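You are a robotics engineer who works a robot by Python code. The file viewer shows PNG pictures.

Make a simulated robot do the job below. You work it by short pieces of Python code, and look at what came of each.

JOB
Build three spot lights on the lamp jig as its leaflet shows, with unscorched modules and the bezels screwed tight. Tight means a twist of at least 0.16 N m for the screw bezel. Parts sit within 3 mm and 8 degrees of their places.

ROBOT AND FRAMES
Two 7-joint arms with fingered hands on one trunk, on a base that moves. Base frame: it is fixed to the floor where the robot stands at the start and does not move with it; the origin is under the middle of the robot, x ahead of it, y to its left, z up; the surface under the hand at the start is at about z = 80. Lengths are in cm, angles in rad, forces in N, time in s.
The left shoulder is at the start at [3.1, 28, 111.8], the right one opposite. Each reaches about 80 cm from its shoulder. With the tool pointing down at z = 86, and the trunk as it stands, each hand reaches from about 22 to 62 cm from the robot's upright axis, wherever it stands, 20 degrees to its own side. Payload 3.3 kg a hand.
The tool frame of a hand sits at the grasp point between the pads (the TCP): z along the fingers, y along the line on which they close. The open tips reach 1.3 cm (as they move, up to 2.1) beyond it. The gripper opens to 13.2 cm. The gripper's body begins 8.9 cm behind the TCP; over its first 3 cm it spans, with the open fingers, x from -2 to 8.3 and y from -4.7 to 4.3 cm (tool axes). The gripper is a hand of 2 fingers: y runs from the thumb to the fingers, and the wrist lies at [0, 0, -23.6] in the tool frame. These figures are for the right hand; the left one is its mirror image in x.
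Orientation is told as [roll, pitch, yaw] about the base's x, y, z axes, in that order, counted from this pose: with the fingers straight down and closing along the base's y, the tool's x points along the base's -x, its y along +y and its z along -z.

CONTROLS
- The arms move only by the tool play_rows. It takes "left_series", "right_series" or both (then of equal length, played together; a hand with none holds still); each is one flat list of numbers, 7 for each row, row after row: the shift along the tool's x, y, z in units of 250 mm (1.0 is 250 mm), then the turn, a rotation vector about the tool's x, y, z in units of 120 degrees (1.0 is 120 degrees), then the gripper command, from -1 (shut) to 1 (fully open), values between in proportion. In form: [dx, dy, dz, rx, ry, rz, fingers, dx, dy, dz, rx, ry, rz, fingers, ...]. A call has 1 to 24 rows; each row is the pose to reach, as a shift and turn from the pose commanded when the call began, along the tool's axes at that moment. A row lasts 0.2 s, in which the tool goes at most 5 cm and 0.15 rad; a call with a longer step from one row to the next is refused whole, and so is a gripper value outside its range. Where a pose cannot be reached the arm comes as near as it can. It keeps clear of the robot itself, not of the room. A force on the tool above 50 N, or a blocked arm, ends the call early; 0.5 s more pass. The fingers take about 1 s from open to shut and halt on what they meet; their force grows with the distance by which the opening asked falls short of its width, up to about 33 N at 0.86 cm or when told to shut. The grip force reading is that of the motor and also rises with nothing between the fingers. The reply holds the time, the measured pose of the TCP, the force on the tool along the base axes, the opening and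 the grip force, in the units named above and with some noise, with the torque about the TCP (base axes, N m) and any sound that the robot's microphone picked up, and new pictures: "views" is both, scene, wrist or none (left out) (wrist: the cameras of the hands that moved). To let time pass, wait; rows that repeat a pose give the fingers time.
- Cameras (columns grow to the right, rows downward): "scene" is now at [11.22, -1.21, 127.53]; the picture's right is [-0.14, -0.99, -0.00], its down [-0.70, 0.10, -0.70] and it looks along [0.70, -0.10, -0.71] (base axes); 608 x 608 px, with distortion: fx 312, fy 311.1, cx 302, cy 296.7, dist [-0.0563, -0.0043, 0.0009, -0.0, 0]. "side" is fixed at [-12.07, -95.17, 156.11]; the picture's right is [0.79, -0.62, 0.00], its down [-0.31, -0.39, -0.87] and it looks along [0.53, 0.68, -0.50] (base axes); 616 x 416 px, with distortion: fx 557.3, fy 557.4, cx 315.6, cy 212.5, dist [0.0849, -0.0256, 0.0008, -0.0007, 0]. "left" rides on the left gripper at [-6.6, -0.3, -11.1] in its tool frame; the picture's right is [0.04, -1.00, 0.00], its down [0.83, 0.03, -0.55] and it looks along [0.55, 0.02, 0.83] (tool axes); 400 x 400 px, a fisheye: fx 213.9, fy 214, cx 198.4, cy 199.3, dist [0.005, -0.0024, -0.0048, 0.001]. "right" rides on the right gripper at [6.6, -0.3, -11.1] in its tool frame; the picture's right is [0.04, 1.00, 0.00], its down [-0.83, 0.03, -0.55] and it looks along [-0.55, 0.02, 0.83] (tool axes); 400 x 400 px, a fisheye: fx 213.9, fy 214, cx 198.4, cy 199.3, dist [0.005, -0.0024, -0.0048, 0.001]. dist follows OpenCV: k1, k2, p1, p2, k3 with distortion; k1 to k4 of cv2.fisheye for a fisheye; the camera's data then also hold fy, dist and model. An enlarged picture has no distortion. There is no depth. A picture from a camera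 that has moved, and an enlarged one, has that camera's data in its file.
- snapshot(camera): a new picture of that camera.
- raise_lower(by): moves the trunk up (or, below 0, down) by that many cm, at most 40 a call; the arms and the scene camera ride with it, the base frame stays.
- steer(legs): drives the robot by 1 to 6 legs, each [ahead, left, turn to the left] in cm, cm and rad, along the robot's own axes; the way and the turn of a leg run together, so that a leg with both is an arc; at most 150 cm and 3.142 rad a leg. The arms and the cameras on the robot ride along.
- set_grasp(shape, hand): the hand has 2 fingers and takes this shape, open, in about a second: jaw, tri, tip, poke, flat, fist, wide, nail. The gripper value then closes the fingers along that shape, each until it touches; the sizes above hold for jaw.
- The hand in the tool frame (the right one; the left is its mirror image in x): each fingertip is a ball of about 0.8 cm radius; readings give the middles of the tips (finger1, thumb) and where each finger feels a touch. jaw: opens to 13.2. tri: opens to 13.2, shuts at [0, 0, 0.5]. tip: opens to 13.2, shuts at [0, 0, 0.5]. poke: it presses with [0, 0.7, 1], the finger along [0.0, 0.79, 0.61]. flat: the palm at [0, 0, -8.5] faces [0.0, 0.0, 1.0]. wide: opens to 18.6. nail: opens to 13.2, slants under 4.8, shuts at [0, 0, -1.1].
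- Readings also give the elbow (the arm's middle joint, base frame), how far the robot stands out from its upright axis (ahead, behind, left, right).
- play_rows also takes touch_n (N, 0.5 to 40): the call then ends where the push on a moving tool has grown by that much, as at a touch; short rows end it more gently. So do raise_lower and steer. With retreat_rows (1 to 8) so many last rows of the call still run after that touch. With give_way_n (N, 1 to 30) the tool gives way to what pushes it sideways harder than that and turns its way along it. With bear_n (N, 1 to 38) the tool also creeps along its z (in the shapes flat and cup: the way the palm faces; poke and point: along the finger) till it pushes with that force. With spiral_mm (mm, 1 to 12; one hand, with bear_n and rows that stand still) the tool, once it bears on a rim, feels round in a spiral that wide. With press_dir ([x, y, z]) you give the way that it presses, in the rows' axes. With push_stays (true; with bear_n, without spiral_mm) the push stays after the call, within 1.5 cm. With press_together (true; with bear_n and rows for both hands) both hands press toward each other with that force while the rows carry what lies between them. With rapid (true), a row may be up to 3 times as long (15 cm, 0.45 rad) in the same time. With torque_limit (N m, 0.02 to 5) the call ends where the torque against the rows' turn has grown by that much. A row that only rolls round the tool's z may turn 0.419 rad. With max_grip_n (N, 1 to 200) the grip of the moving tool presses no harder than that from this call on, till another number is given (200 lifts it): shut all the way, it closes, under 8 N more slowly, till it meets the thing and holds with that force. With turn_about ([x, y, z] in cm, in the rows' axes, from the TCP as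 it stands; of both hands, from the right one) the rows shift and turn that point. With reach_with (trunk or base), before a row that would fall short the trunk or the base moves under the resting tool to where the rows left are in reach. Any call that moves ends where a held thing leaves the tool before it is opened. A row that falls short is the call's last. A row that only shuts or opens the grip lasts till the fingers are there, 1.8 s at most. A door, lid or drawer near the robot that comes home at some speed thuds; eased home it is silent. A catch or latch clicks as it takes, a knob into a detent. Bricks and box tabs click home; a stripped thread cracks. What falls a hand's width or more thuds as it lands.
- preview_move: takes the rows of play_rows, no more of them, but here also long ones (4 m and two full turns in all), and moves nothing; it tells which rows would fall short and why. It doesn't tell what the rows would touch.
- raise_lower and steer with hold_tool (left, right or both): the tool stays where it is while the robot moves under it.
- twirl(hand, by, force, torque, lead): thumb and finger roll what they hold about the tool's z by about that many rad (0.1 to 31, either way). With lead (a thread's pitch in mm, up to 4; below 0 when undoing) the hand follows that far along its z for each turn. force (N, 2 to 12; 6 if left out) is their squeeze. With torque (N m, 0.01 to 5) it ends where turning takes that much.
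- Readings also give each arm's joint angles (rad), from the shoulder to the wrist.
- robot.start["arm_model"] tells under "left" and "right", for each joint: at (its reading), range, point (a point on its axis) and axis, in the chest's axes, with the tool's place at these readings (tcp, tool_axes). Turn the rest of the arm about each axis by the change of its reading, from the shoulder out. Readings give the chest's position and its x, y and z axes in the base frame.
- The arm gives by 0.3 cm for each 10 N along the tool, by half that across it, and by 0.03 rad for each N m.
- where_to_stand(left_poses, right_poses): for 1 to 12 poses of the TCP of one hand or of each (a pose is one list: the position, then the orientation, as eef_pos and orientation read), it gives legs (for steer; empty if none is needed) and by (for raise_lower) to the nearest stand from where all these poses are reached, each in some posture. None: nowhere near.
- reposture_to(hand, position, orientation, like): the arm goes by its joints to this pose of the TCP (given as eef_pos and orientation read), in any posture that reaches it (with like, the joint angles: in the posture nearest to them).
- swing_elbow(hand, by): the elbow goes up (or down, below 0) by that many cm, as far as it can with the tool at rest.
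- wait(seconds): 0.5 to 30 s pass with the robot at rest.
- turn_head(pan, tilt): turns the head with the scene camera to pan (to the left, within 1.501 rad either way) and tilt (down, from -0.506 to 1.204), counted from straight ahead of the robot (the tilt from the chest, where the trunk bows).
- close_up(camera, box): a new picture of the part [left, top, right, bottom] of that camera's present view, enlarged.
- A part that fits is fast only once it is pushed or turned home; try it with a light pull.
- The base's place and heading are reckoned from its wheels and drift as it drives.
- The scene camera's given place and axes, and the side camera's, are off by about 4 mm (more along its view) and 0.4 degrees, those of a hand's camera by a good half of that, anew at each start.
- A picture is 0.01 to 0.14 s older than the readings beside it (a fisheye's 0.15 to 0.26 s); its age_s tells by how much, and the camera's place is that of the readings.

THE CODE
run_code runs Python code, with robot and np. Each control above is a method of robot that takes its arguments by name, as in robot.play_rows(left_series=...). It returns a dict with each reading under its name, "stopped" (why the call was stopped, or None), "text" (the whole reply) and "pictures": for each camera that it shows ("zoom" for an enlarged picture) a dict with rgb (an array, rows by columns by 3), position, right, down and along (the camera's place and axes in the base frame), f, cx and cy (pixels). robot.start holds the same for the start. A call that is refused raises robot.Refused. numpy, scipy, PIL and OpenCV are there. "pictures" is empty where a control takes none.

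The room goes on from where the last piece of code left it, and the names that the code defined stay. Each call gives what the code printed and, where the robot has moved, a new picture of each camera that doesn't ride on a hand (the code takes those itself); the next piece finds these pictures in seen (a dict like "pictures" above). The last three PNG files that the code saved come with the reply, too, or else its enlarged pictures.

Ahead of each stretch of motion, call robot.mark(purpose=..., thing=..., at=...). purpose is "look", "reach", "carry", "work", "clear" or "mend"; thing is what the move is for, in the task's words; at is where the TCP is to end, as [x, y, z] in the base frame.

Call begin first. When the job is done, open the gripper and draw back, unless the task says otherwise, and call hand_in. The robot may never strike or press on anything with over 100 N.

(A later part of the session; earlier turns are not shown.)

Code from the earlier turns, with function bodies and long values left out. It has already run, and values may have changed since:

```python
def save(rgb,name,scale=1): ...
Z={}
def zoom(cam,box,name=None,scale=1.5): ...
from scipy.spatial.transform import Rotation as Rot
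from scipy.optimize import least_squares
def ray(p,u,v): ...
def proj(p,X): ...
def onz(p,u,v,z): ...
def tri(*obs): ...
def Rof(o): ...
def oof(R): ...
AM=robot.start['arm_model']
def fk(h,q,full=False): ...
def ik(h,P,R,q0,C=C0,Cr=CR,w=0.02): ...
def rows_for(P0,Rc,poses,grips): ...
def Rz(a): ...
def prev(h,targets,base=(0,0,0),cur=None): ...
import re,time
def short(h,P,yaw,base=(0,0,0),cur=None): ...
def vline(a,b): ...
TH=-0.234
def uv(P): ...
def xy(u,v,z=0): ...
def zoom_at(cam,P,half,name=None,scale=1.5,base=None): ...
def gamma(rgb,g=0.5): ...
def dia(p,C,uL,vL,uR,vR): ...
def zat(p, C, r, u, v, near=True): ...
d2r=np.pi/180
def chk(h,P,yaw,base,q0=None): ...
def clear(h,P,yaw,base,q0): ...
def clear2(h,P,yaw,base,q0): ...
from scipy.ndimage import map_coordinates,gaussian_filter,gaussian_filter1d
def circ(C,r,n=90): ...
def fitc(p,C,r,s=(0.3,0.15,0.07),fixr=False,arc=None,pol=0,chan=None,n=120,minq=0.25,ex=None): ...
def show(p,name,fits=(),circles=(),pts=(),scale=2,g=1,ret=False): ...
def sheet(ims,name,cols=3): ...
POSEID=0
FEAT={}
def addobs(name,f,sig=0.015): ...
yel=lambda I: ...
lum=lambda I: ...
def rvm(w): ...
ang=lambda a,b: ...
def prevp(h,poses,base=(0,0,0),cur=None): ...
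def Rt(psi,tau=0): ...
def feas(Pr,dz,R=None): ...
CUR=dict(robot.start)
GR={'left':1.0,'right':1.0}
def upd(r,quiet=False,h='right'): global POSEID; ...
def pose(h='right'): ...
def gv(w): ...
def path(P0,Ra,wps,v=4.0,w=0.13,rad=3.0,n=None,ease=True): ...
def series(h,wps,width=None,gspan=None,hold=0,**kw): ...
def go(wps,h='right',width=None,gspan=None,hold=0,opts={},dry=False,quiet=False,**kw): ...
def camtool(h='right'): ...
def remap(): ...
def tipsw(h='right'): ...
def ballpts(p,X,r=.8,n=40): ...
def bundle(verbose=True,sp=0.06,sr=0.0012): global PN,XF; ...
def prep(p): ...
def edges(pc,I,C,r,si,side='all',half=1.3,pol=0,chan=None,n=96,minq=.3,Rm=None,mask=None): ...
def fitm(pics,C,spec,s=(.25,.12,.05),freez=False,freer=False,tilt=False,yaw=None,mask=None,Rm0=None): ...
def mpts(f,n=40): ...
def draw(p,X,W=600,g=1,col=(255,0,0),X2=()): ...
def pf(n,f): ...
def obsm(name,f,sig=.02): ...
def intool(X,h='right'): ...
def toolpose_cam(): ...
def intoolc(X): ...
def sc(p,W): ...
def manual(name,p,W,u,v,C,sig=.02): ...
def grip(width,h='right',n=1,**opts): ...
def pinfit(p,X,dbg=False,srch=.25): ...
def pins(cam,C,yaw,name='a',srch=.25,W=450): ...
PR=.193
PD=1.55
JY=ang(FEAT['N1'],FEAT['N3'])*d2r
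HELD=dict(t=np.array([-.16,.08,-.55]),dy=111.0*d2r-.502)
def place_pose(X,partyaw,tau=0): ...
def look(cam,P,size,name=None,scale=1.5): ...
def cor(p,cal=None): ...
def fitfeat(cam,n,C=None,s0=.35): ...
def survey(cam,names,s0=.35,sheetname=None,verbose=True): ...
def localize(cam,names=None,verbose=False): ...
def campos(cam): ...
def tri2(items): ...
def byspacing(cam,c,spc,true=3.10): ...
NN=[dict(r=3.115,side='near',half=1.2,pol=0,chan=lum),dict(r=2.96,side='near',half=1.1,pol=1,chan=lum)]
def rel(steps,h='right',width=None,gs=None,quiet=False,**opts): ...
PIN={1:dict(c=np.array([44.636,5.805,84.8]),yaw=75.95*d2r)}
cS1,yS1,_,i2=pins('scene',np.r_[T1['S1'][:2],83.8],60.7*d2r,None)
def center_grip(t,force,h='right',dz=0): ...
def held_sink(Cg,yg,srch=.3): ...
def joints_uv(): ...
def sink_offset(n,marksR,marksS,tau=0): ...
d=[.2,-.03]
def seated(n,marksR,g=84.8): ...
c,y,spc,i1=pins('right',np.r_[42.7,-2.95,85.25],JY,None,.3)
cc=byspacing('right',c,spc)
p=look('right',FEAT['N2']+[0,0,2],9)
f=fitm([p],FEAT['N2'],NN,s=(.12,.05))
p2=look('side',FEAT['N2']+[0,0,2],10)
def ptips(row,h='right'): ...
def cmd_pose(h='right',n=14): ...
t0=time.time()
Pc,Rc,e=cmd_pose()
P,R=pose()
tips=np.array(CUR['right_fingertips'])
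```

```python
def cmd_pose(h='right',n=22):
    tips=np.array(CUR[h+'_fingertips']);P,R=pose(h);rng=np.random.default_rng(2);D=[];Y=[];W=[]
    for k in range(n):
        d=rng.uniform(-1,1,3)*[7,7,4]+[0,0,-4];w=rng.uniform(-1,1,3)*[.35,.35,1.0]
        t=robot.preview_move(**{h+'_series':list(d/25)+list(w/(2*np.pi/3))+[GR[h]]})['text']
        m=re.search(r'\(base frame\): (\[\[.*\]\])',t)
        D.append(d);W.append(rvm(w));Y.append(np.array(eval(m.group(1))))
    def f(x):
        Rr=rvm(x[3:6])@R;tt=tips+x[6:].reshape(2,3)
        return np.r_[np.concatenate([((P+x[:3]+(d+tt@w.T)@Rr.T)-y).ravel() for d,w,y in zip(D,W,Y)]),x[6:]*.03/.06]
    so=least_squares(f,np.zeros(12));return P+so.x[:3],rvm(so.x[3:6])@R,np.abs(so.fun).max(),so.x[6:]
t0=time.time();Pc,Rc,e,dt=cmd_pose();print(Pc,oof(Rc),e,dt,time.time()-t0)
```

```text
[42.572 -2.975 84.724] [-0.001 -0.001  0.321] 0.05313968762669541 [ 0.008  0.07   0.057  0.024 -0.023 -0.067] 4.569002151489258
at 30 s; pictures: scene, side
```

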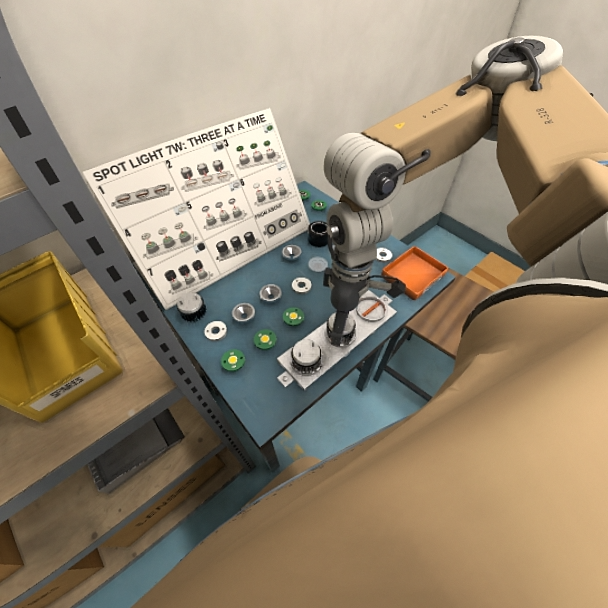

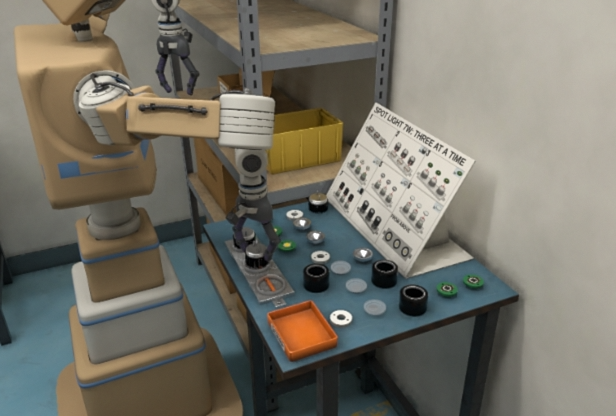

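```python
CMD={'id':POSEID,'v':(Pc,Rc)};LOG=[]
def cpose(h='right'):
    if CMD['id']!=POSEID:
        P,R,e,_=cmd_pose(h);CMD.update(id=POSEID,v=(P,R))
        if 'exp' in CMD: print('   cmd',P,oof(R),'minus planned',P-CMD['exp'][0],Rot.from_matrix(R@CMD['exp'][1].T).as_rotvec(),'| read-cmd',pose(h)[0]-P,'fit %.3f'%e)
    return CMD['v'][0].copy(),CMD['v'][1].copy()
def series(h,wps,width=None,gspan=None,hold=0,**kw):
    P0,Ra=cpose(h);ps,sp=path(P0,Ra,wps,**kw);g0=GR[h];g1=g0 if width is None else gv(width)
    if gspan is None: gs=[g1]*len(ps)
    else: gs=list(g0+(g1-g0)*np.clip((sp-gspan[0])/(gspan[1]-gspan[0]),0,1))
    ps=ps+[ps[-1]]*hold;gs=gs+[g1]*hold;CMD['exp']=ps[-1]
    return rows_for(P0,Ra,ps,gs),g1
def rel(steps,h='right',width=None,gs=None,quiet=False,**opts):
    P,R=cpose(h);g=GR[h] if width is None else gv(width)
    ps=[(P+np.array(s[:3],float),Rz(s[3] if len(s)>3 else 0)@R) for s in steps];CMD['exp']=ps[-1]
    r=robot.play_rows(**{h+'_series':rows_for(P,R,ps,gs if gs is not None else [g]*len(ps))},**opts)
    GR[h]=g if gs is None else gs[-1]
    upd(r,quiet,h);return r
def truepose(marks=None,verbose=False):
    sh=localize('right',marks,verbose);P,R=toolpose_cam()
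    if sh is None: return None
    P=P+sh;Pc,Rc=cpose();print('   true',P,'true-cmd',P-Pc,'rot',Rot.from_matrix(R@Rc.T).as_rotvec());LOG.append((Pc,P-Pc,CUR['right_joint angles']));return P,R
robot.mark(purpose='carry',thing='heat sink',at=[42.4,-3.0,84.1])
d=[-.17,-.02]
rel([[*d,0.02]]+[[*d,-z] for z in(.15,.35,.55,.75,.9,1.05)],touch_n=5)
truepose(['M1','M2','M3','H1','H2','B1']);c,y,cc=seated('N2',None)
```

```text
t=32.2 stop: stopped in row 7 (right hand): the force on the tool changed by as much as was asked; the commanded pose now lies on the row's line, as far along as the tool got P [42.51 -3.03 84.08] o [0.002 0.002 0.324] F [-0.3, -0.6, 0.3] T [-0.03, 0.01, 0.01] w 4.87 gf 14.7 tips [[0.01, 3.23, 0.46], [-0.01, -3.18, 0.5]]
   q [1.827, 0.956, -2.145, 2.304, -1.194, -0.15, 0.726] elbow uv [ 35.777 -10.963 122.91 ]
   | right_touch: [[-0.06, 2.81, 0.46], [-0.03, -2.7, 0.37]]
   | right joints allow a turn about the tool's z of: [2.269, -3.665]
   | stopped in row 7 (right hand): the force on the tool changed by as much as was asked; the commanded pose now lies on the row's line, as far along as the tool got
right marks ['M2', 'M3', 'H1', 'B1'] shift [-0.041 -0.071 -0.041] sd [0.02  0.017 0.018] res 0.005
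   cmd [42.379 -2.986 84.078] [ 0.002 -0.002  0.323] minus planned [-0.022  0.009  0.404] [0.003 0.001 0.002] | read-cmd [ 0.131 -0.044  0.002] fit 0.065
   true [42.439 -3.073 84.022] true-cmd [ 0.06  -0.086 -0.056] rot [-0.002  0.001  0.002]
right marks ['M2', 'M3', 'H1', 'B1'] shift [-0.041 -0.071 -0.041] sd [0.02  0.017 0.018] res 0.005
right pins [42.462 -2.986 84.8  ] yaw 75.9 spacing 3.129
top [42.403 -3.008 84.897] off [-0.023 -0.034]
at 32 s; pictures: scene, side, a.png
```

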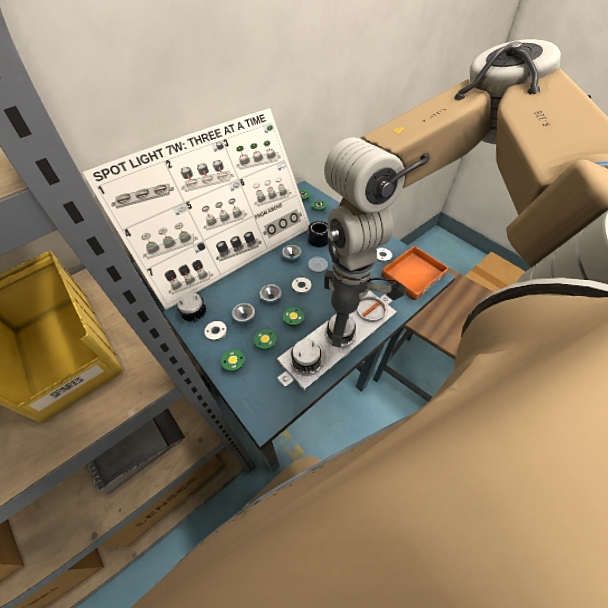

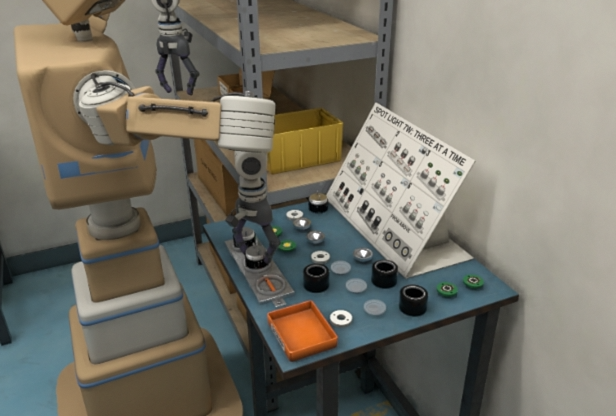

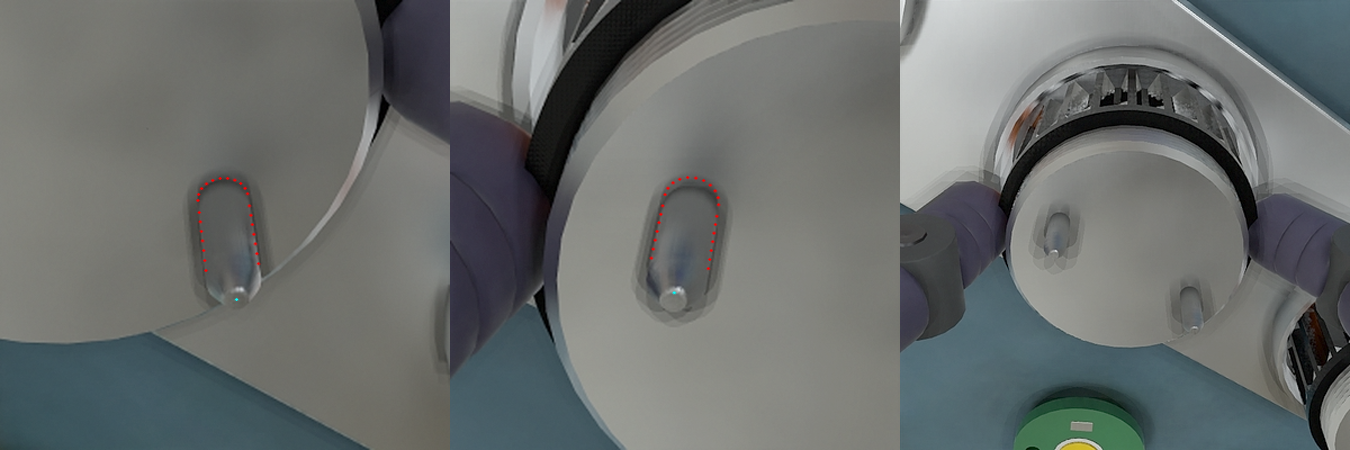

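```python
def wristclear(P,R,q0=None):
    Cr=np.array(CUR['chest axes']).T;C=np.array(CUR['chest position'])
    out=[]
    for q0 in([1.66,0.03,-2.31,0.76,-1.05,0.55,0.12],[1.7,0.1,-2.0,1.3,-1.2,0.1,1.0],[1.8,0,-2.5,1.2,-.8,.5,.5]):
        q,e=ik('right',P,R,q0,C,Cr,w=.3);m=AM['right'];Rr=np.eye(3);axs=[]
        for i in range(7):
            a=np.array(m['axis'][i]);a/=np.linalg.norm(a);axs.append(Rz(-TH)@Cr@Rr@a);Rr=Rr@rvm(a*(q[i]-m['at'][i]))
        pts=np.array([uv(Cr@p+C) for p in fk('right',q,True)[2]])
        ext=lambda i,r,l:pts[i][1]+l*abs(axs[i][1])+r*np.sqrt(1-axs[i][1]**2)
        out.append('e%.1f J5 %s vmax %.1f J6 vmax %.1f'%(e,pts[4].round(1),ext(4,4.4,5.2),ext(5,3.8,5.0)))
    return out
for tau in(0,-15):
    for z in(83.2,89): print(tau,z,wristclear(np.r_[cS1[:2],z],Rt(42,tau)))
for n,psi in(('M1',-24.5),('H1',-31)):
    for tau in(0,8,-8):
        for z in(81.4,87): print(n,tau,z,wristclear(np.r_[FEAT[n][:2],z],Rt(psi,tau)))
print(uv(vline((cor(Z['p1']),400,456),(cor(Z['p2']),392,300))[0]),uv(FEAT['M1']))
```

```text
0 83.2 ['e0.1 J5 [ 62.3  29.  111.7] vmax 35.0 J6 vmax 32.5', 'e0.2 J5 [ 62.2  28.8 111.8] vmax 34.7 J6 vmax 32.4', 'e0.2 J5 [ 62.2  28.8 111.8] vmax 34.8 J6 vmax 32.4']
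0 89 ['e0.0 J5 [ 62.4  29.2 117.3] vmax 35.2 J6 vmax 32.6', 'e0.0 J5 [ 62.   28.6 117.3] vmax 34.3 J6 vmax 32.4', 'e0.0 J5 [ 62.   28.6 117.3] vmax 34.3 J6 vmax 32.4']
-15 83.2 ['e0.0 J5 [ 59.9  21.6 112.6] vmax 28.0 J6 vmax 28.4', 'e0.0 J5 [ 59.7  21.6 112.6] vmax 28.0 J6 vmax 28.4', 'e0.0 J5 [ 59.1  21.6 112.3] vmax 27.5 J6 vmax 28.2']
-15 89 ['e0.0 J5 [ 59.5  21.8 118.3] vmax 28.1 J6 vmax 28.4', 'e0.0 J5 [ 59.5  21.8 118.3] vmax 28.1 J6 vmax 28.4', 'e0.0 J5 [ 58.7  21.7 117.9] vmax 27.5 J6 vmax 28.2']
M1 0 81.4 ['e0.0 J5 [ 51.2  26.4 112.1] vmax 31.3 J6 vmax 31.8', 'e0.0 J5 [ 51.4  26.3 112.1] vmax 31.4 J6 vmax 31.9', 'e0.0 J5 [ 50.5  26.4 112.1] vmax 30.9 J6 vmax 31.5']
M1 0 87 ['e0.0 J5 [ 50.3  26.4 117.7] vmax 31.0 J6 vmax 31.5', 'e0.0 J5 [ 50.6  26.4 117.7] vmax 31.2 J6 vmax 31.6', 'e0.0 J5 [ 49.7  26.3 117.6] vmax 30.9 J6 vmax 31.5']
M1 8 81.4 ['e0.0 J5 [ 54.   24.9 111.9] vmax 30.5 J6 vmax 30.9', 'e0.0 J5 [ 54.2  24.8 111.9] vmax 30.6 J6 vmax 30.9', 'e0.0 J5 [ 53.2  24.9 111.8] vmax 30.1 J6 vmax 30.6']
M1 8 87 ['e0.0 J5 [ 53.3  25.  117.4] vmax 30.3 J6 vmax 30.7', 'e0.0 J5 [ 53.6  24.9 117.5] vmax 30.4 J6 vmax 30.8', 'e0.0 J5 [ 52.5  24.9 117.3] vmax 29.9 J6 vmax 30.4']
M1 -8 81.4 ['e0.0 J5 [ 48.3  28.2 111.9] vmax 32.8 J6 vmax 33.0', 'e0.0 J5 [ 48.6  28.2 111.9] vmax 32.6 J6 vmax 33.0', 'e0.0 J5 [ 47.7  28.2 111.9] vmax 33.2 J6 vmax 33.2']
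M1 -8 87 ['e0.0 J5 [ 47.4  28.2 117.4] vmax 33.1 J6 vmax 33.2', 'e0.0 J5 [ 47.7  28.2 117.5] vmax 33.0 J6 vmax 33.1', 'e0.0 J5 [ 46.8  28.1 117.4] vmax 33.4 J6 vmax 33.4']
H1 0 81.4 ['e0.0 J5 [ 58.7  25.7 112.1] vmax 32.1 J6 vmax 31.5', 'e0.0 J5 [ 58.8  25.6 112.1] vmax 32.0 J6 vmax 31.5', 'e0.0 J5 [ 57.6  26.  111.9] vmax 31.9 J6 vmax 31.3']
H1 0 87 ['e0.0 J5 [ 58.1  25.9 117.6] vmax 32.1 J6 vmax 31.5', 'e0.0 J5 [ 58.3  25.8 117.6] vmax 32.1 J6 vmax 31.5', 'e0.0 J5 [ 57.1  26.1 117.3] vmax 31.8 J6 vmax 31.3']
H1 8 81.4 ['e0.0 J5 [ 61.5  24.4 111.8] vmax 31.1 J6 vmax 29.9', 'e0.0 J5 [ 61.4  24.5 111.8] vmax 31.2 J6 vmax 29.9', 'e0.0 J5 [ 60.2  24.7 111.5] vmax 31.1 J6 vmax 29.9']
H1 8 87 ['e0.0 J5 [ 61.1  24.6 117.3] vmax 31.2 J6 vmax 29.9', 'e0.0 J5 [ 61.1  24.6 117.3] vmax 31.2 J6 vmax 29.9', 'e0.0 J5 [ 59.8  24.8 117. ] vmax 31.1 J6 vmax 29.8']
H1 -8 81.4 ['e0.0 J5 [ 56.   27.4 111.9] vmax 33.3 J6 vmax 33.0', 'e0.0 J5 [ 56.2  27.3 111.9] vmax 33.3 J6 vmax 33.0', 'e0.0 J5 [ 55.   27.7 111.7] vmax 33.0 J6 vmax 32.7']
H1 -8 87 ['e0.0 J5 [ 55.3  27.6 117.4] vmax 33.3 J6 vmax 32.9', 'e0.0 J5 [ 55.6  27.5 117.4] vmax 33.3 J6 vmax 32.9', 'e0.0 J5 [ 54.4  27.7 117.1] vmax 32.9 J6 vmax 32.6']
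[51.049 33.349 96.062] [51.075 26.378 81.347]
at 32 s; pictures: none, as the robot has not moved
```

```python
PIN[2]=dict(c=np.r_[c[:2],84.8],yaw=y)
P,R=cpose()
robot.mark(purpose='clear',thing='heat sink',at=[float(P[0]),float(P[1]),89.5])
grip(6.8)
Rg=Rt(42,-12);G=np.r_[cS1[:2],82.65];Pg=G-Rg@[0,0,.5]
robot.mark(purpose='reach',thing='heat sink',at=[float(x) for x in Pg])
go([(P+[0,0,5.5],R),(Pg+[-.6,-.4,6.2],Rg),(Pg,Rg)],v=[2.2,4,1.4],rad=2.5)
cpose()
c,y,spc,i3=pins('right',cS1,yS1,None,.35);cc=byspacing('right',c,spc);Pt_,Rt_=toolpose_cam();print(cc,intoolc(cc),'grip point off',cc-(Pt_+Rt_@[0,0,.5]))
p=look('right',cS1,9);sheet(i3+[draw(p,[],450,.7)],'a',3)
```

```text
t=33.2 stop: None P [42.5  -3.03 84.07] o [0.004 0.002 0.324] F [-0.3, -0.2, -0.1] T [0.0, 0.0, 0.01] w 6.79 gf 0.1 tips [[0.01, 4.16, 0.55], [-0.03, -4.25, 0.5]]
   q [1.827, 0.958, -2.145, 2.302, -1.192, -0.15, 0.724] elbow uv [ 35.777 -10.963 122.91 ]
   | left_mean force: [-0.08, 0.07, -0.02]
   | right_mean force: [0.36, -0.14, 0.27]
   | right joints allow a turn about the tool's z of: [2.269, -3.665]
   cmd [42.37 -3.   84.06] [ 0.002 -0.     0.321] minus planned [-0.032 -0.005  0.387] [0.002 0.002 0.   ] | read-cmd [ 0.13 -0.03  0.01] fit 0.071
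t=37.6 stop: None P [71.06 10.11 83.16] o [ 0.    -0.208  0.503] F [0.3, -0.5, 1.4] T [0.0, -0.02, 0.04] w 6.79 gf 0.0 tips [[0.01, 4.16, 0.55], [-0.03, -4.25, 0.5]]
   q [1.655, 0.145, -2.065, 1.091, -0.951, 0.209, 0.305] elbow uv [ 46.442  10.279 120.05 ]
   | right joints allow a turn about the tool's z of: [3.316, -3.665]
   cmd [71.035 10.101 83.142] [-0.003 -0.211  0.5  ] minus planned [0.003 0.059 0.003] [-0.002 -0.003  0.001] | read-cmd [0.025 0.009 0.018] fit 0.054
right pins [71.245 10.241 83.8  ] yaw 59.3 spacing 3.331
[70.695  9.93  84.425] [ 0.171 -0.053 -1.308] grip point off [-0.45  -0.309  1.733]
at 38 s; pictures: scene, side, a.png
```

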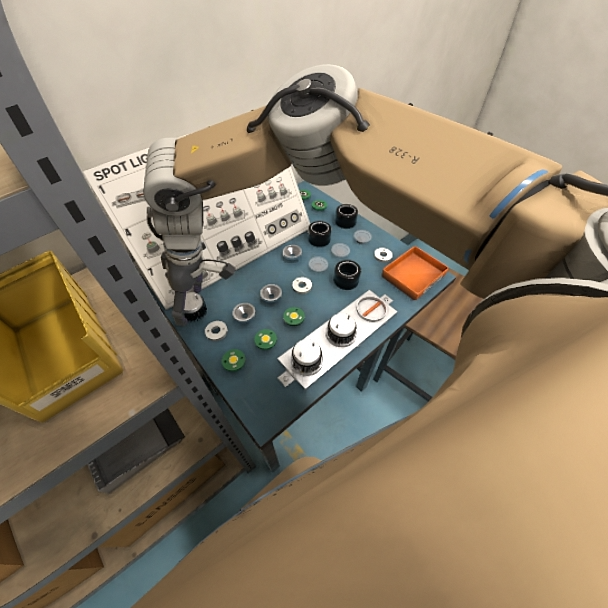

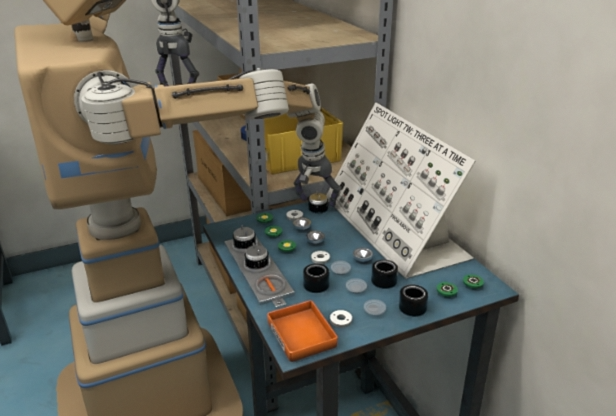

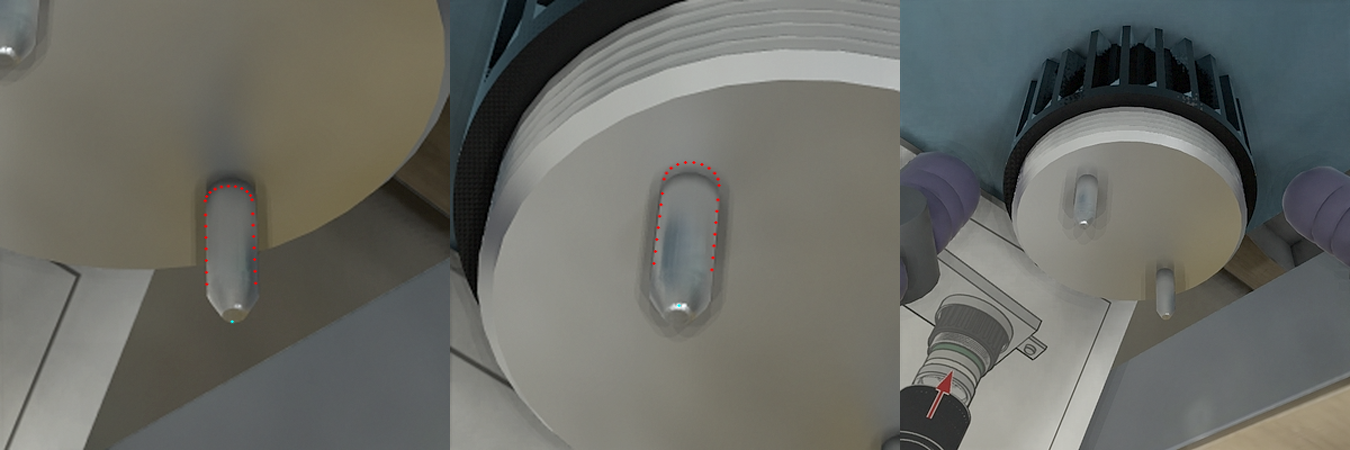

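```python
PH=1.22;PC=.98;PT=.085
def pinfit(p,X,dbg=False,srch=.25):
    pc,I=prep(p)
    pxcm=np.linalg.norm(np.diff(proj(pc,[X,X+0.1*pc['right']]),axis=0))*10
    sg=max(.8,pxcm*.005);L=I.mean(2);gx=gaussian_filter(L,sg,order=(0,1));gy=gaussian_filter(L,sg,order=(1,0))
    d=pc['position']-X-[0,0,PH];a0=np.arctan2(d[1],d[0]);e=np.array([np.cos(a0),np.sin(a0),0]);n=np.array([-e[1],e[0],0])
    th=np.arctan2(np.hypot(d[0],d[1]),d[2]);pts=[];nr=[];w=[]
    for s_ in(-1,1):
        for h in np.linspace(.1,PC-.05,10): pts.append(s_*PR*n+[0,0,h]);nr.append(s_*n);w.append(1)
    for a in np.linspace(0,2*np.pi,16,endpoint=False):
        u=np.cos(a)*e+np.sin(a)*n;pts.append(PT*u+[0,0,PH]);nr.append(u);w.append(1)
    k=(PR-PT)/(PH-PC)/np.tan(th)
    if k<1:
        a=np.pi/2+np.arcsin(k)
        for s_ in(-1,1):
            u=np.cos(a)*e+s_*np.sin(a)*n
            for t in np.linspace(0,1,5): pts.append((PR+(PT-PR)*t)*u+[0,0,PC+(PH-PC)*t]);nr.append(None);w.append(1)
    for a in np.linspace(-1.2,1.2,9):
        u=np.cos(a)*e+np.sin(a)*n;pts.append(PR*u);nr.append(u);w.append(.4)
    pts=np.array(pts);w=np.array(w);q0=proj(pc,X+pts);N=np.zeros((len(pts),2))
    for i,u in enumerate(nr):
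        if u is None:
            j=i+1 if (nr[i+1] is None and pts[i+1][2]>pts[i][2]) else i-1;t=q0[j]-q0[i]
        elif i<20: t=proj(pc,X+pts[i]+[0,0,.01])[0]-q0[i]
        else: t=proj(pc,X+pts[i]+.01*np.array([-u[1],u[0],0]))[0]-q0[i]
        N[i]=np.array([-t[1],t[0]])/np.linalg.norm(t)
    c=np.zeros(2)
    for rg,stp in((srch,.01),(.015,.002)):
        g=np.arange(-rg,rg+1e-6,stp);D=np.stack(np.meshgrid(g,g,indexing='ij'),-1).reshape(-1,2)+c
        q=proj(pc,(X+pts[None]+np.c_[D,0*D[:,0]][:,None]).reshape(-1,3))
        G=(map_coordinates(gx,[q[:,1],q[:,0]],order=1).reshape(len(D),-1)*N[:,0]+map_coordinates(gy,[q[:,1],q[:,0]],order=1).reshape(len(D),-1)*N[:,1])
        s=(np.sqrt(np.abs(G))*w).sum(1)/w.sum();c=D[s.argmax()]
    Xf=X+[c[0],c[1],0];return Xf,Xf+pts,s.max()
def pins(cam,C,yaw,name='a',srch=.25,W=450):
    out=[];ims=[]
    for s_ in(1,-1):
        X=np.array(C,float)+s_*PD*np.array([np.cos(yaw),np.sin(yaw),0]);q=look(cam,X+[0,0,.6],2.4)
        Xf,pts,sc_=pinfit(q,X,srch=srch);out.append(Xf);ims.append(draw(q,pts,W,.8))
    c=(out[0]+out[1])/2;dd=out[0]-out[1];y=np.arctan2(dd[1],dd[0])
    print(cam,'pins',c,'yaw %.1f'%np.degrees(y),'spacing %.3f'%np.linalg.norm(dd))
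    if name: sheet(ims,name,2)
    return c,y,np.linalg.norm(dd),ims
c,y,spc,i3=pins('right',cS1,yS1,'a',.35,W=800);cc=byspacing('right',c,spc);print(cc,intoolc(cc),'grip point off',cc-(Pt_+Rt_@[0,0,.5]))
truepose(['H1','R1','R2','M1','M2'],True)
```

```text
right pins [71.24  10.236 83.8  ] yaw 60.5 spacing 3.225
[70.932 10.062 84.15 ] [-0.038 -0.052 -0.982] grip point off [-0.213 -0.177  1.457]
right H1 [-0.04   0.123  0.   ] 0.956 0.006 1.00 
right marks ['H1'] shift [ 0.04  -0.103 -0.042] sd [0.055 0.077 0.122] res 0.001
   true [71.094 10.085 83.139] true-cmd [ 0.059 -0.017 -0.003] rot [0.002 0.002 0.006]
at 38 s; pictures: a.png
```

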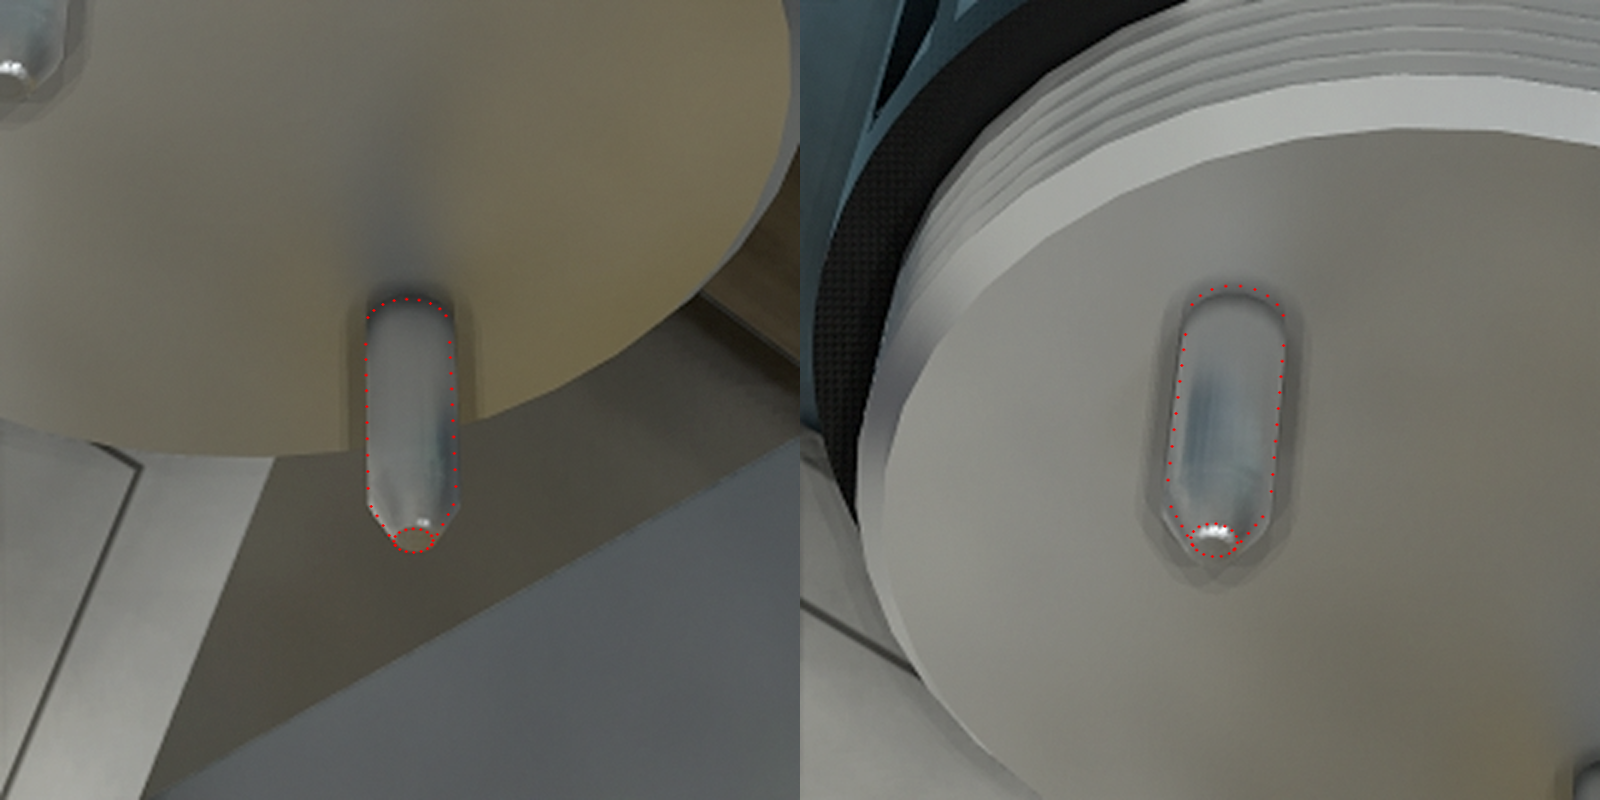

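```python
grip(0,max_grip_n=15)
localize('scene',['M1','M2','M3','H2','H3','B1','R2','N3'])
SK=[dict(r=2.31,dz=0,side='far',half=1.2,pol=0),dict(r=2.31,dz=0,side='near',half=1.5,pol=0,smax=.06),dict(r=2.45,dz=-1.0,side='near',half=1.0,pol=-1,chan=lum),dict(r=2.77,dz=-1.0,side='near',half=1.7,pol=1,chan=lum)]
ims=[]
for k in(1,2):
    c,y,spc,_=pins('scene',PIN[k]['c'],JY,None,.2)
    pa=look('scene',c,7.5);pb=look('side',c,7.5)
    f=fitm([pa],c,SK,s=(.1,.05),freer=True);pf('scene',f);ims.append(draw(pa,mpts(f),600,.8))
    f=fitm([pb],c,SK,s=(.1,.05),freer=True);pf('side',f);ims.append(draw(pb,mpts(f),600,.8))
P,R=toolpose_cam();p=look('right',P+R@[0,0,0],8)
f=fitm([p],[71.1,10.15,83.95],SK,s=(.2,.1,.05),freez=True);pf('right',f);ims.append(draw(p,mpts(f),600,.8))
f=fitm([p],f['C'],SK,s=(.1,.05),freer=True);pf('right',f);ims.append(draw(p,mpts(f),600,.8))
sheet(ims,'a',3)
```

```text
t=39.1 stop: None P [71.09 10.09 83.14] o [ 0.    -0.208  0.503] F [-0.3, -0.7, -0.1] T [-0.01, 0.01, 0.01] w 4.98 gf 14.9 tips [[-0.05, 3.17, 0.52], [0.03, -3.35, 0.4]]
   q [1.653, 0.143, -2.066, 1.087, -0.949, 0.211, 0.304] elbow uv [ 46.442  10.279 120.05 ]
   | left_mean force: [0.09, 0.09, -0.04]
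   | right_mean force: [0.05, -0.06, 0.07]
   | right_touch: [[-0.05, 2.64, 0.49], [0.01, -2.68, 0.37]]
   | right joints allow a turn about the tool's z of: [3.316, -3.665]
scene marks ['M1', 'M2', 'M3', 'H2', 'H3', 'B1', 'R2', 'N3'] shift [-0.014  0.019  0.006] sd [0.041 0.041 0.031] res 0.003
scene pins [44.639  5.792 84.8  ] yaw 75.8 spacing 3.110
scene [44.648  5.776 84.8  ] yaw 0.0 tilt [0. 0.] r [2.303 2.34  2.44  2.739] rms 0.009 frac 0.98
side [44.629  5.786 84.8  ] yaw 0.0 tilt [0. 0.] r [2.318 2.325 2.357 2.736] rms 0.008 frac 0.67
scene pins [42.488 -2.97  84.8  ] yaw 77.0 spacing 3.109
scene [42.496 -2.982 84.8  ] yaw 0.0 tilt [0. 0.] r [2.312 2.337 2.421 2.733] rms 0.010 frac 0.82
side [42.493 -2.965 84.8  ] yaw 0.0 tilt [0. 0.] r [2.32  2.335 2.376 2.721] rms 0.011 frac 0.64
right [71.146 10.207 83.98 ] yaw 0.0 tilt [0. 0.] r [2.31 2.31 2.45 2.77] rms 0.008 frac 0.54
right [71.114 10.185 83.98 ] yaw 0.0 tilt [0. 0.] r [2.342 2.34  2.418 2.741] rms 0.009 frac 0.75
at 39 s; pictures: scene, side, a.png
```

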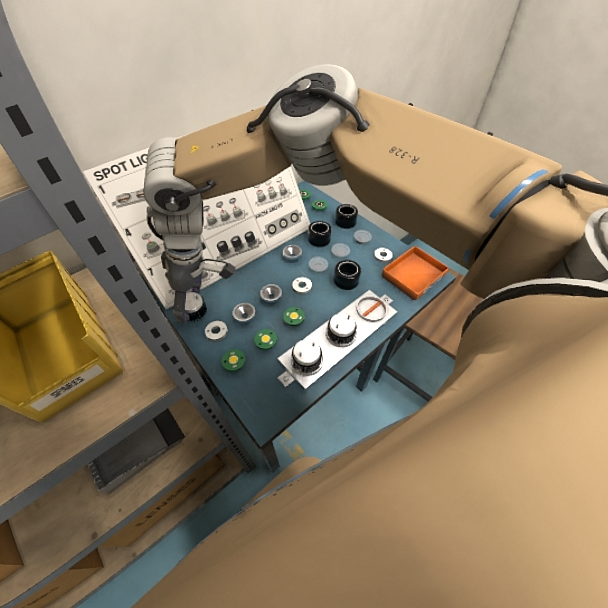

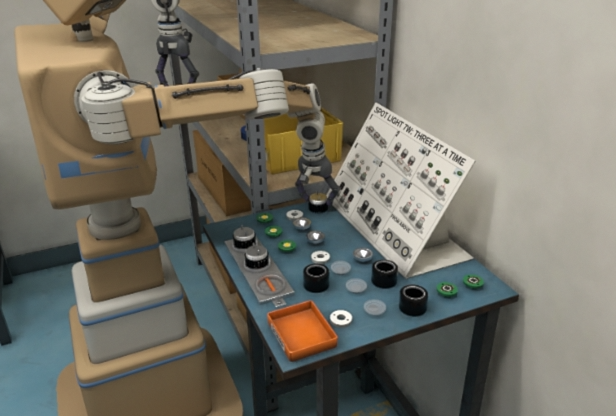

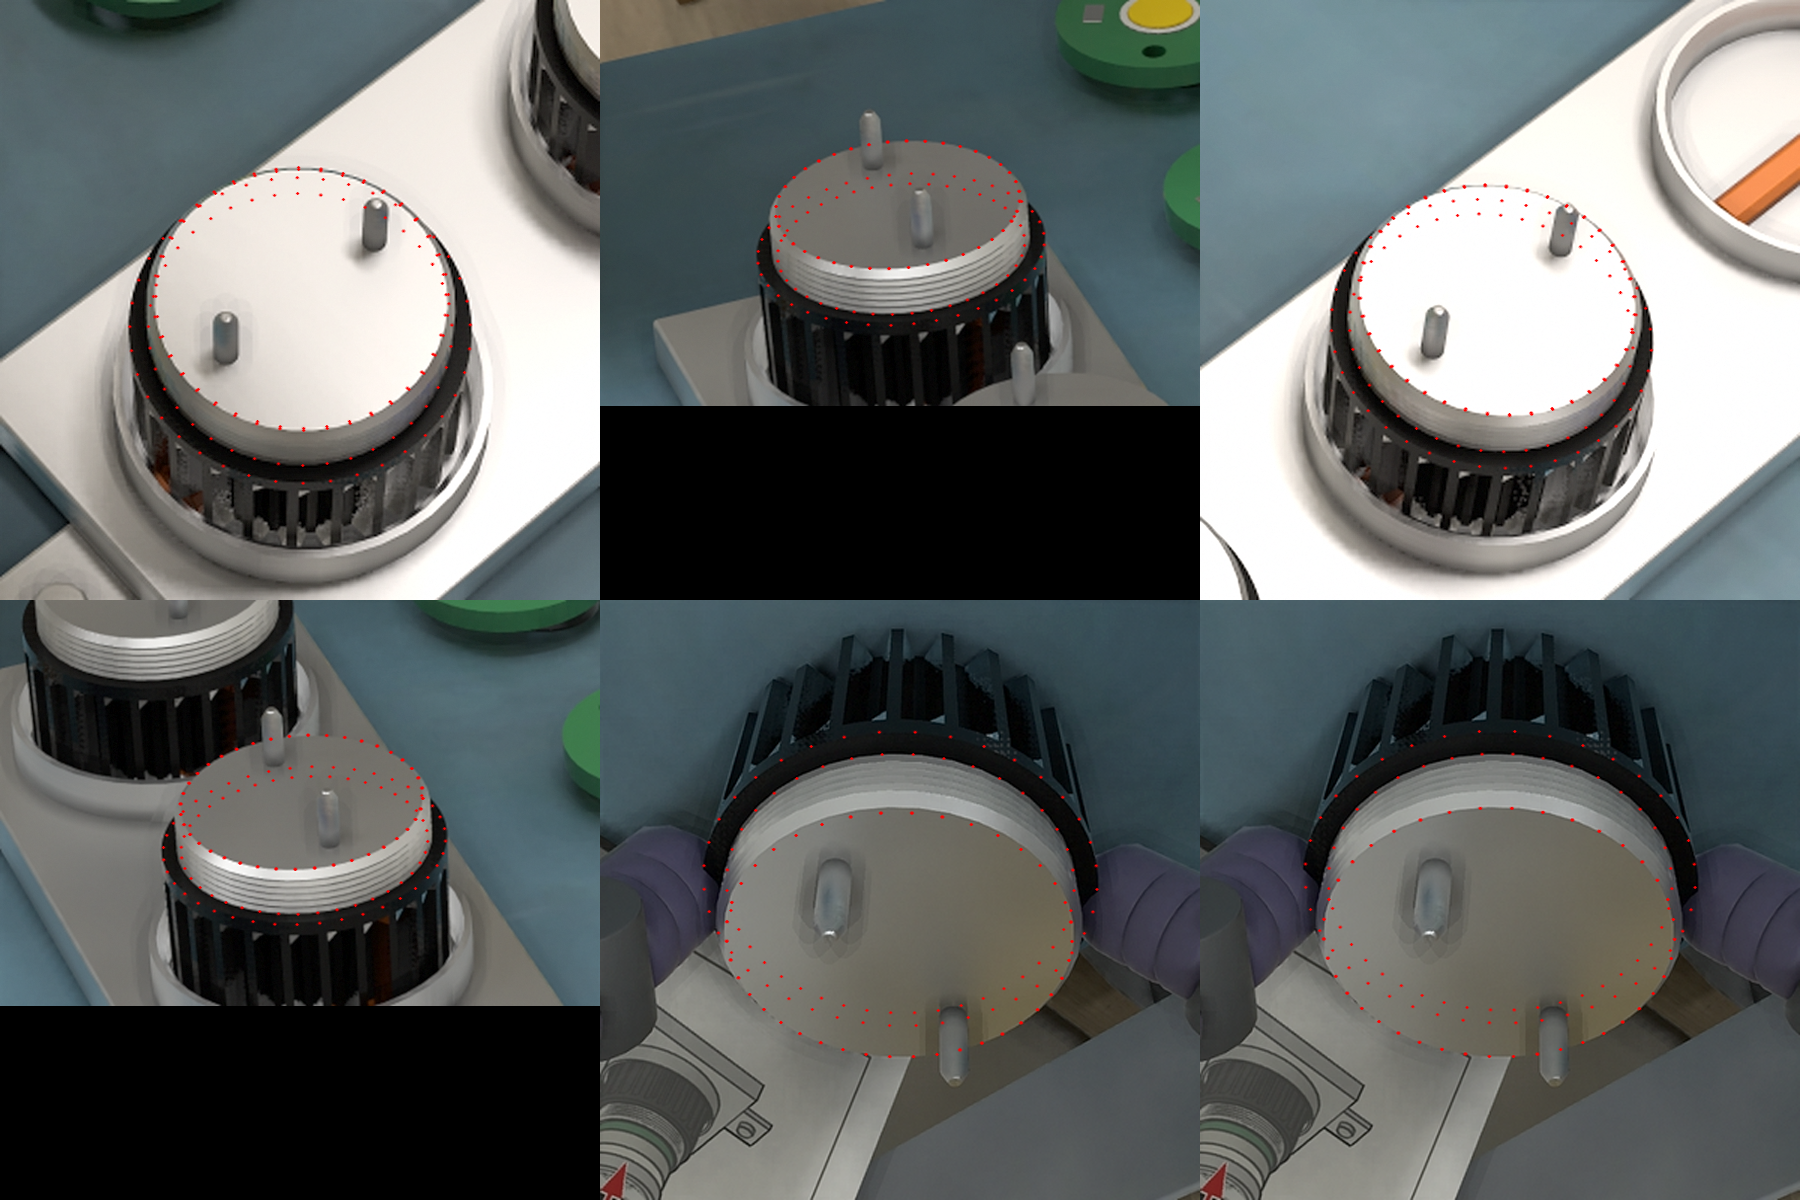

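```python
SK=[dict(r=2.325,dz=0,side='far',half=1.2,pol=0),dict(r=2.325,dz=0,side='near',half=1.5,pol=0,smax=.06),dict(r=2.42,dz=-.99,side='near',half=.9,pol=-1,chan=lum),dict(r=2.735,dz=-.99,side='near',half=1.4,pol=1,chan=lum)]
PD=1.555
def sinkfit(Cg,yg,tilt=False,s=(.15,.08,.04)):
    p=look('right',np.array(Cg)-[0,0,.5],7.5);f=fitm([p],Cg,SK,s=s,freez=True,tilt=tilt);pf('sink',f)
    c,y,spc,ims=pins('right',f['C'],yg,None,.12);return f['C'],y,ims+[draw(p,mpts(f),450,.7)]
C,y,ims=sinkfit([71.09,10.17,84.0],60.7*d2r)
Pc_,Rc_=toolpose_cam();HELD.update(t=Rc_.T@(C-Pc_),dy=60.8*d2r-oof(Rc_)[2]);print(HELD)
P,R=cpose();Pt,Rn=place_pose(np.r_[FEAT['N3'][:2],82.0+.6+3.8],JY,-12*d2r);print(FEAT['N3'],Pt,oof(Rn))
robot.mark(purpose='carry',thing='heat sink',at=[float(Pt[0]),float(Pt[1]),84.2])
go([(P+[-.5,-.4,5.0],R),(np.r_[xy(52,6)[:2],89.5],Rt(52,-12)),(Pt+[0,0,3.3],Rn),(Pt,Rn)],v=[2,4,4,1.3],rad=[2.5,8,2.5])
Ptr,Rtr=truepose(['M1','M2','M3','H1','H2','H3','B1','B2','R2'])
C,y,ims2=sinkfit(Ptr+Rtr@HELD['t'],JY);print('off',FEAT['N3'][:2]-C[:2])
p=look('right',FEAT['N3']+[0,0,1],9);f=fitm([p],FEAT['N3'],NN,s=(.1,.05));pf('nest',f)
sheet(ims+ims2+[draw(p,mpts(f),450,.7)],'a',4)
```

```text
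sink [71.084 10.168 84.02 ] yaw 0.0 tilt [0. 0.] r [2.325 2.325 2.42  2.735] rms 0.011 frac 0.77
right pins [71.042 10.144 84.02 ] yaw 59.8 spacing 3.169
{'t': array([-0.175, -0.007, -0.841]), 'dy': np.float64(0.5558544233735115)}
   cmd [71.042 10.1   83.158] [-0.002 -0.211  0.502] minus planned [0.011 0.058 0.019] [-0.001 -0.002  0.002] | read-cmd [ 0.048 -0.01  -0.018] fit 0.063
[ 40.297 -11.715  81.996] [ 40.294 -11.708  85.541] [ 0.    -0.209  0.775]
t=43.5 stop: None P [ 40.28 -11.73  85.64] o [ 0.004 -0.209  0.775] F [0.1, -0.3, -1.1] T [-0.02, -0.03, -0.02] w 4.9 gf 15.3 tips [[-0.05, 3.17, 0.52], [0.03, -3.35, 0.4]]
   q [2.075, 1.529, -2.246, 2.183, -1.203, -0.019, -0.377] elbow uv [ 21.046 -17.261 119.65 ]
   | right_touch: [[0.06, 2.68, 0.54], [-0.03, -2.7, 0.41]]
   | right joints allow a turn about the tool's z of: [3.316, -2.618]
right marks ['M2', 'M3', 'H1', 'H2'] shift [-0.124 -0.187 -0.15 ] sd [0.023 0.022 0.04 ] res 0.004
   cmd [ 40.272 -11.726  85.566] [-0.    -0.209  0.774] minus planned [-0.022 -0.019  0.025] [-0.     0.    -0.001] | read-cmd [ 0.008 -0.004  0.074] fit 0.059
   true [ 40.238 -11.827  85.406] true-cmd [-0.034 -0.101 -0.16 ] rot [ 0.003 -0.     0.004]
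sink [ 40.218 -11.847  86.281] yaw 0.0 tilt [0. 0.] r [2.325 2.325 2.42  2.735] rms 0.011 frac 0.86
right pins [ 40.195 -11.886  86.281] yaw 75.5 spacing 3.145
off [0.079 0.132]
nest [ 40.267 -11.766  81.996] yaw 0.0 tilt [0. 0.] r [3.115 2.96 ] rms 0.014 frac 0.38
at 43 s; pictures: scene, side, a.png
```

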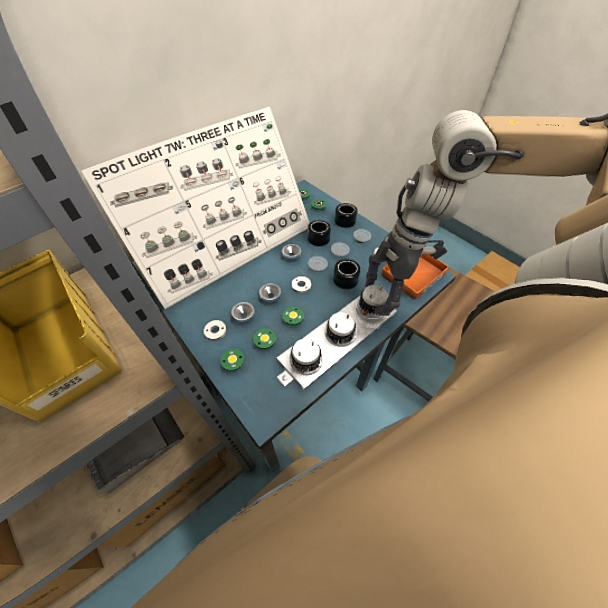

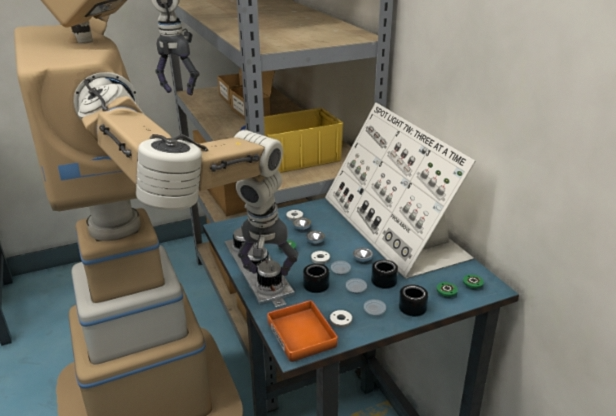

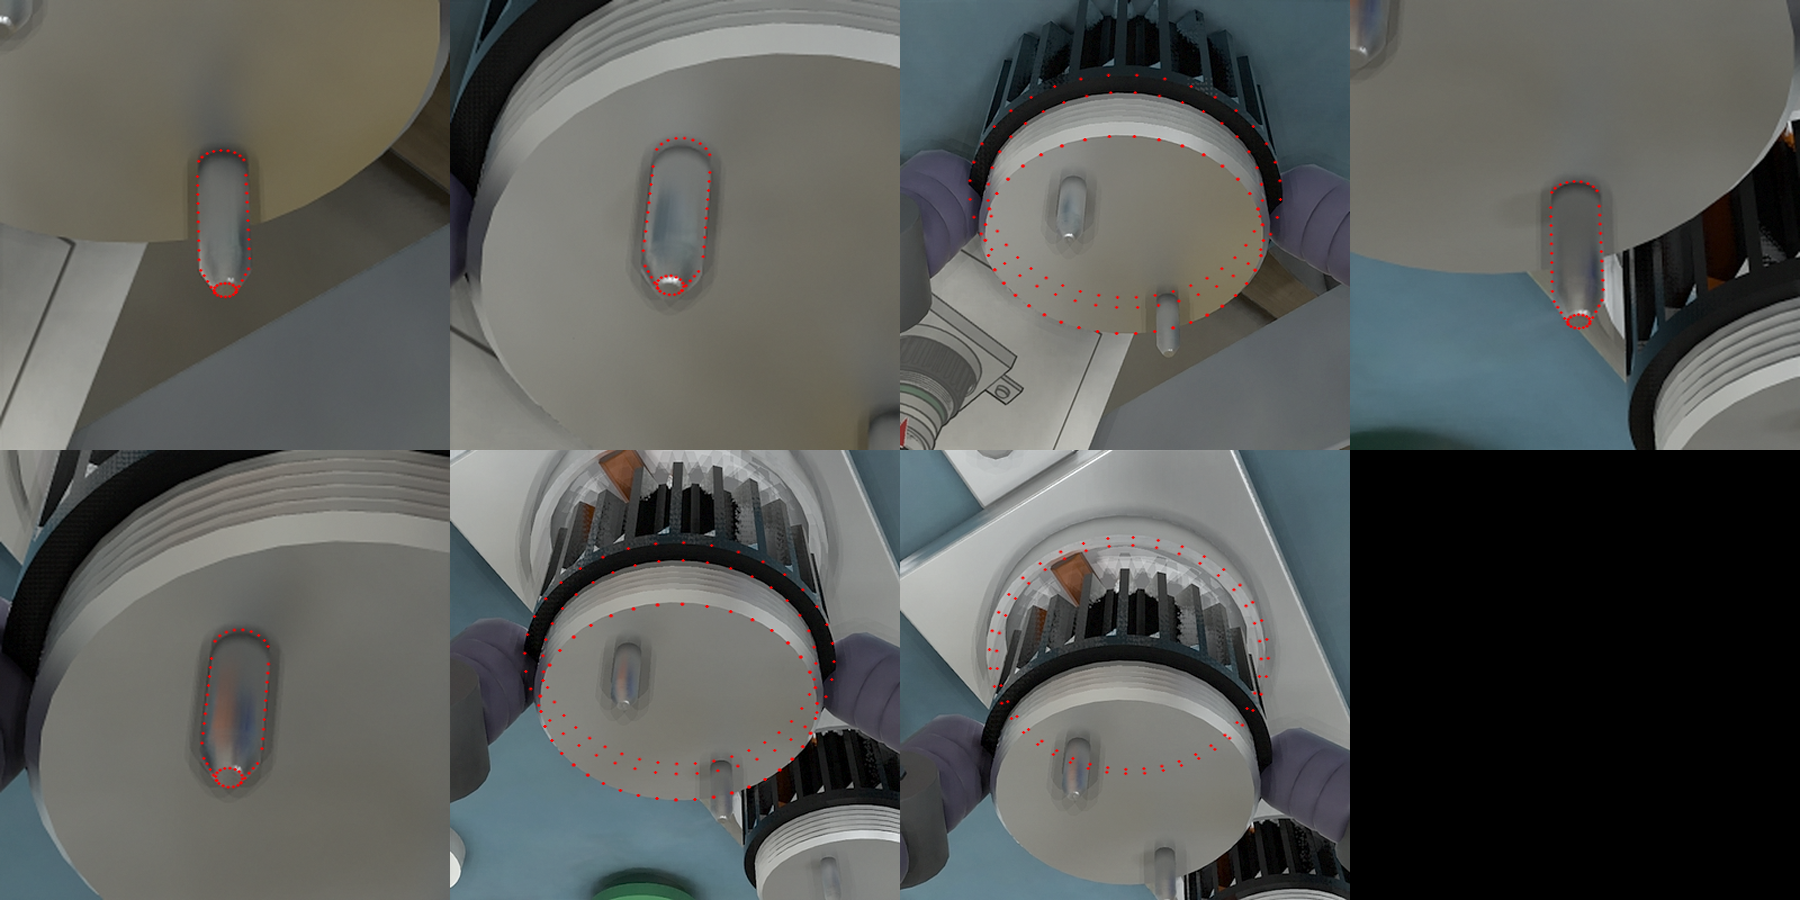

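```python
d=[.02,.06]
rel([[*d,-z] for z in(.3,.7,1.05,1.3,1.5,1.7,1.9)],touch_n=5)
Ptr,Rtr=truepose(['M1','M2','M3','H1','H2','H3','B1','B2','R2'])
C,y,ims2=sinkfit(Ptr+Rtr@HELD['t'],JY);print('off',FEAT['N3'][:2]-C[:2]);sheet(ims2,'a',3)
```

```text
t=45.6 stop: stopped in row 7 (right hand): the force on the tool changed by as much as was asked; the commanded pose now lies on the row's line, as far along as the tool got P [ 40.37 -11.57  83.97] o [ 0.001 -0.209  0.775] F [0.4, -0.5, 1.3] T [-0.03, -0.03, 0.02] w 4.88 gf 14.9 tips [[-0.05, 3.17, 0.52], [0.03, -3.35, 0.4]]
   q [2.019, 1.511, -2.269, 2.159, -1.131, -0.052, -0.4] elbow uv [ 22.008 -17.072 119.08 ]
   | right_touch: [[0.05, 2.72, 0.47], [0.01, -2.81, 0.43]]
   | right joints allow a turn about the tool's z of: [3.316, -2.618]
   | stopped in row 7 (right hand): the force on the tool changed by as much as was asked; the commanded pose now lies on the row's line, as far along as the tool got
right marks ['M2', 'M3', 'H1', 'H2'] shift [-0.07  -0.09  -0.181] sd [0.023 0.022 0.039] res 0.008
   cmd [ 40.27  -11.648  83.988] [ 0.003 -0.211  0.774] minus planned [-0.022  0.019  0.322] [0.003 0.    0.001] | read-cmd [ 0.1    0.078 -0.018] fit 0.059
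   true [ 40.277 -11.688  83.935] true-cmd [ 0.007 -0.04  -0.053] rot [-0.002 -0.001  0.002]
sink [ 40.281 -11.68   84.795] yaw 0.0 tilt [0. 0.] r [2.325 2.325 2.42  2.735] rms 0.010 frac 0.84
right pins [ 40.272 -11.692  84.795] yaw 76.0 spacing 3.116
off [ 0.016 -0.035]
at 46 s; pictures: scene, side, a.png
```

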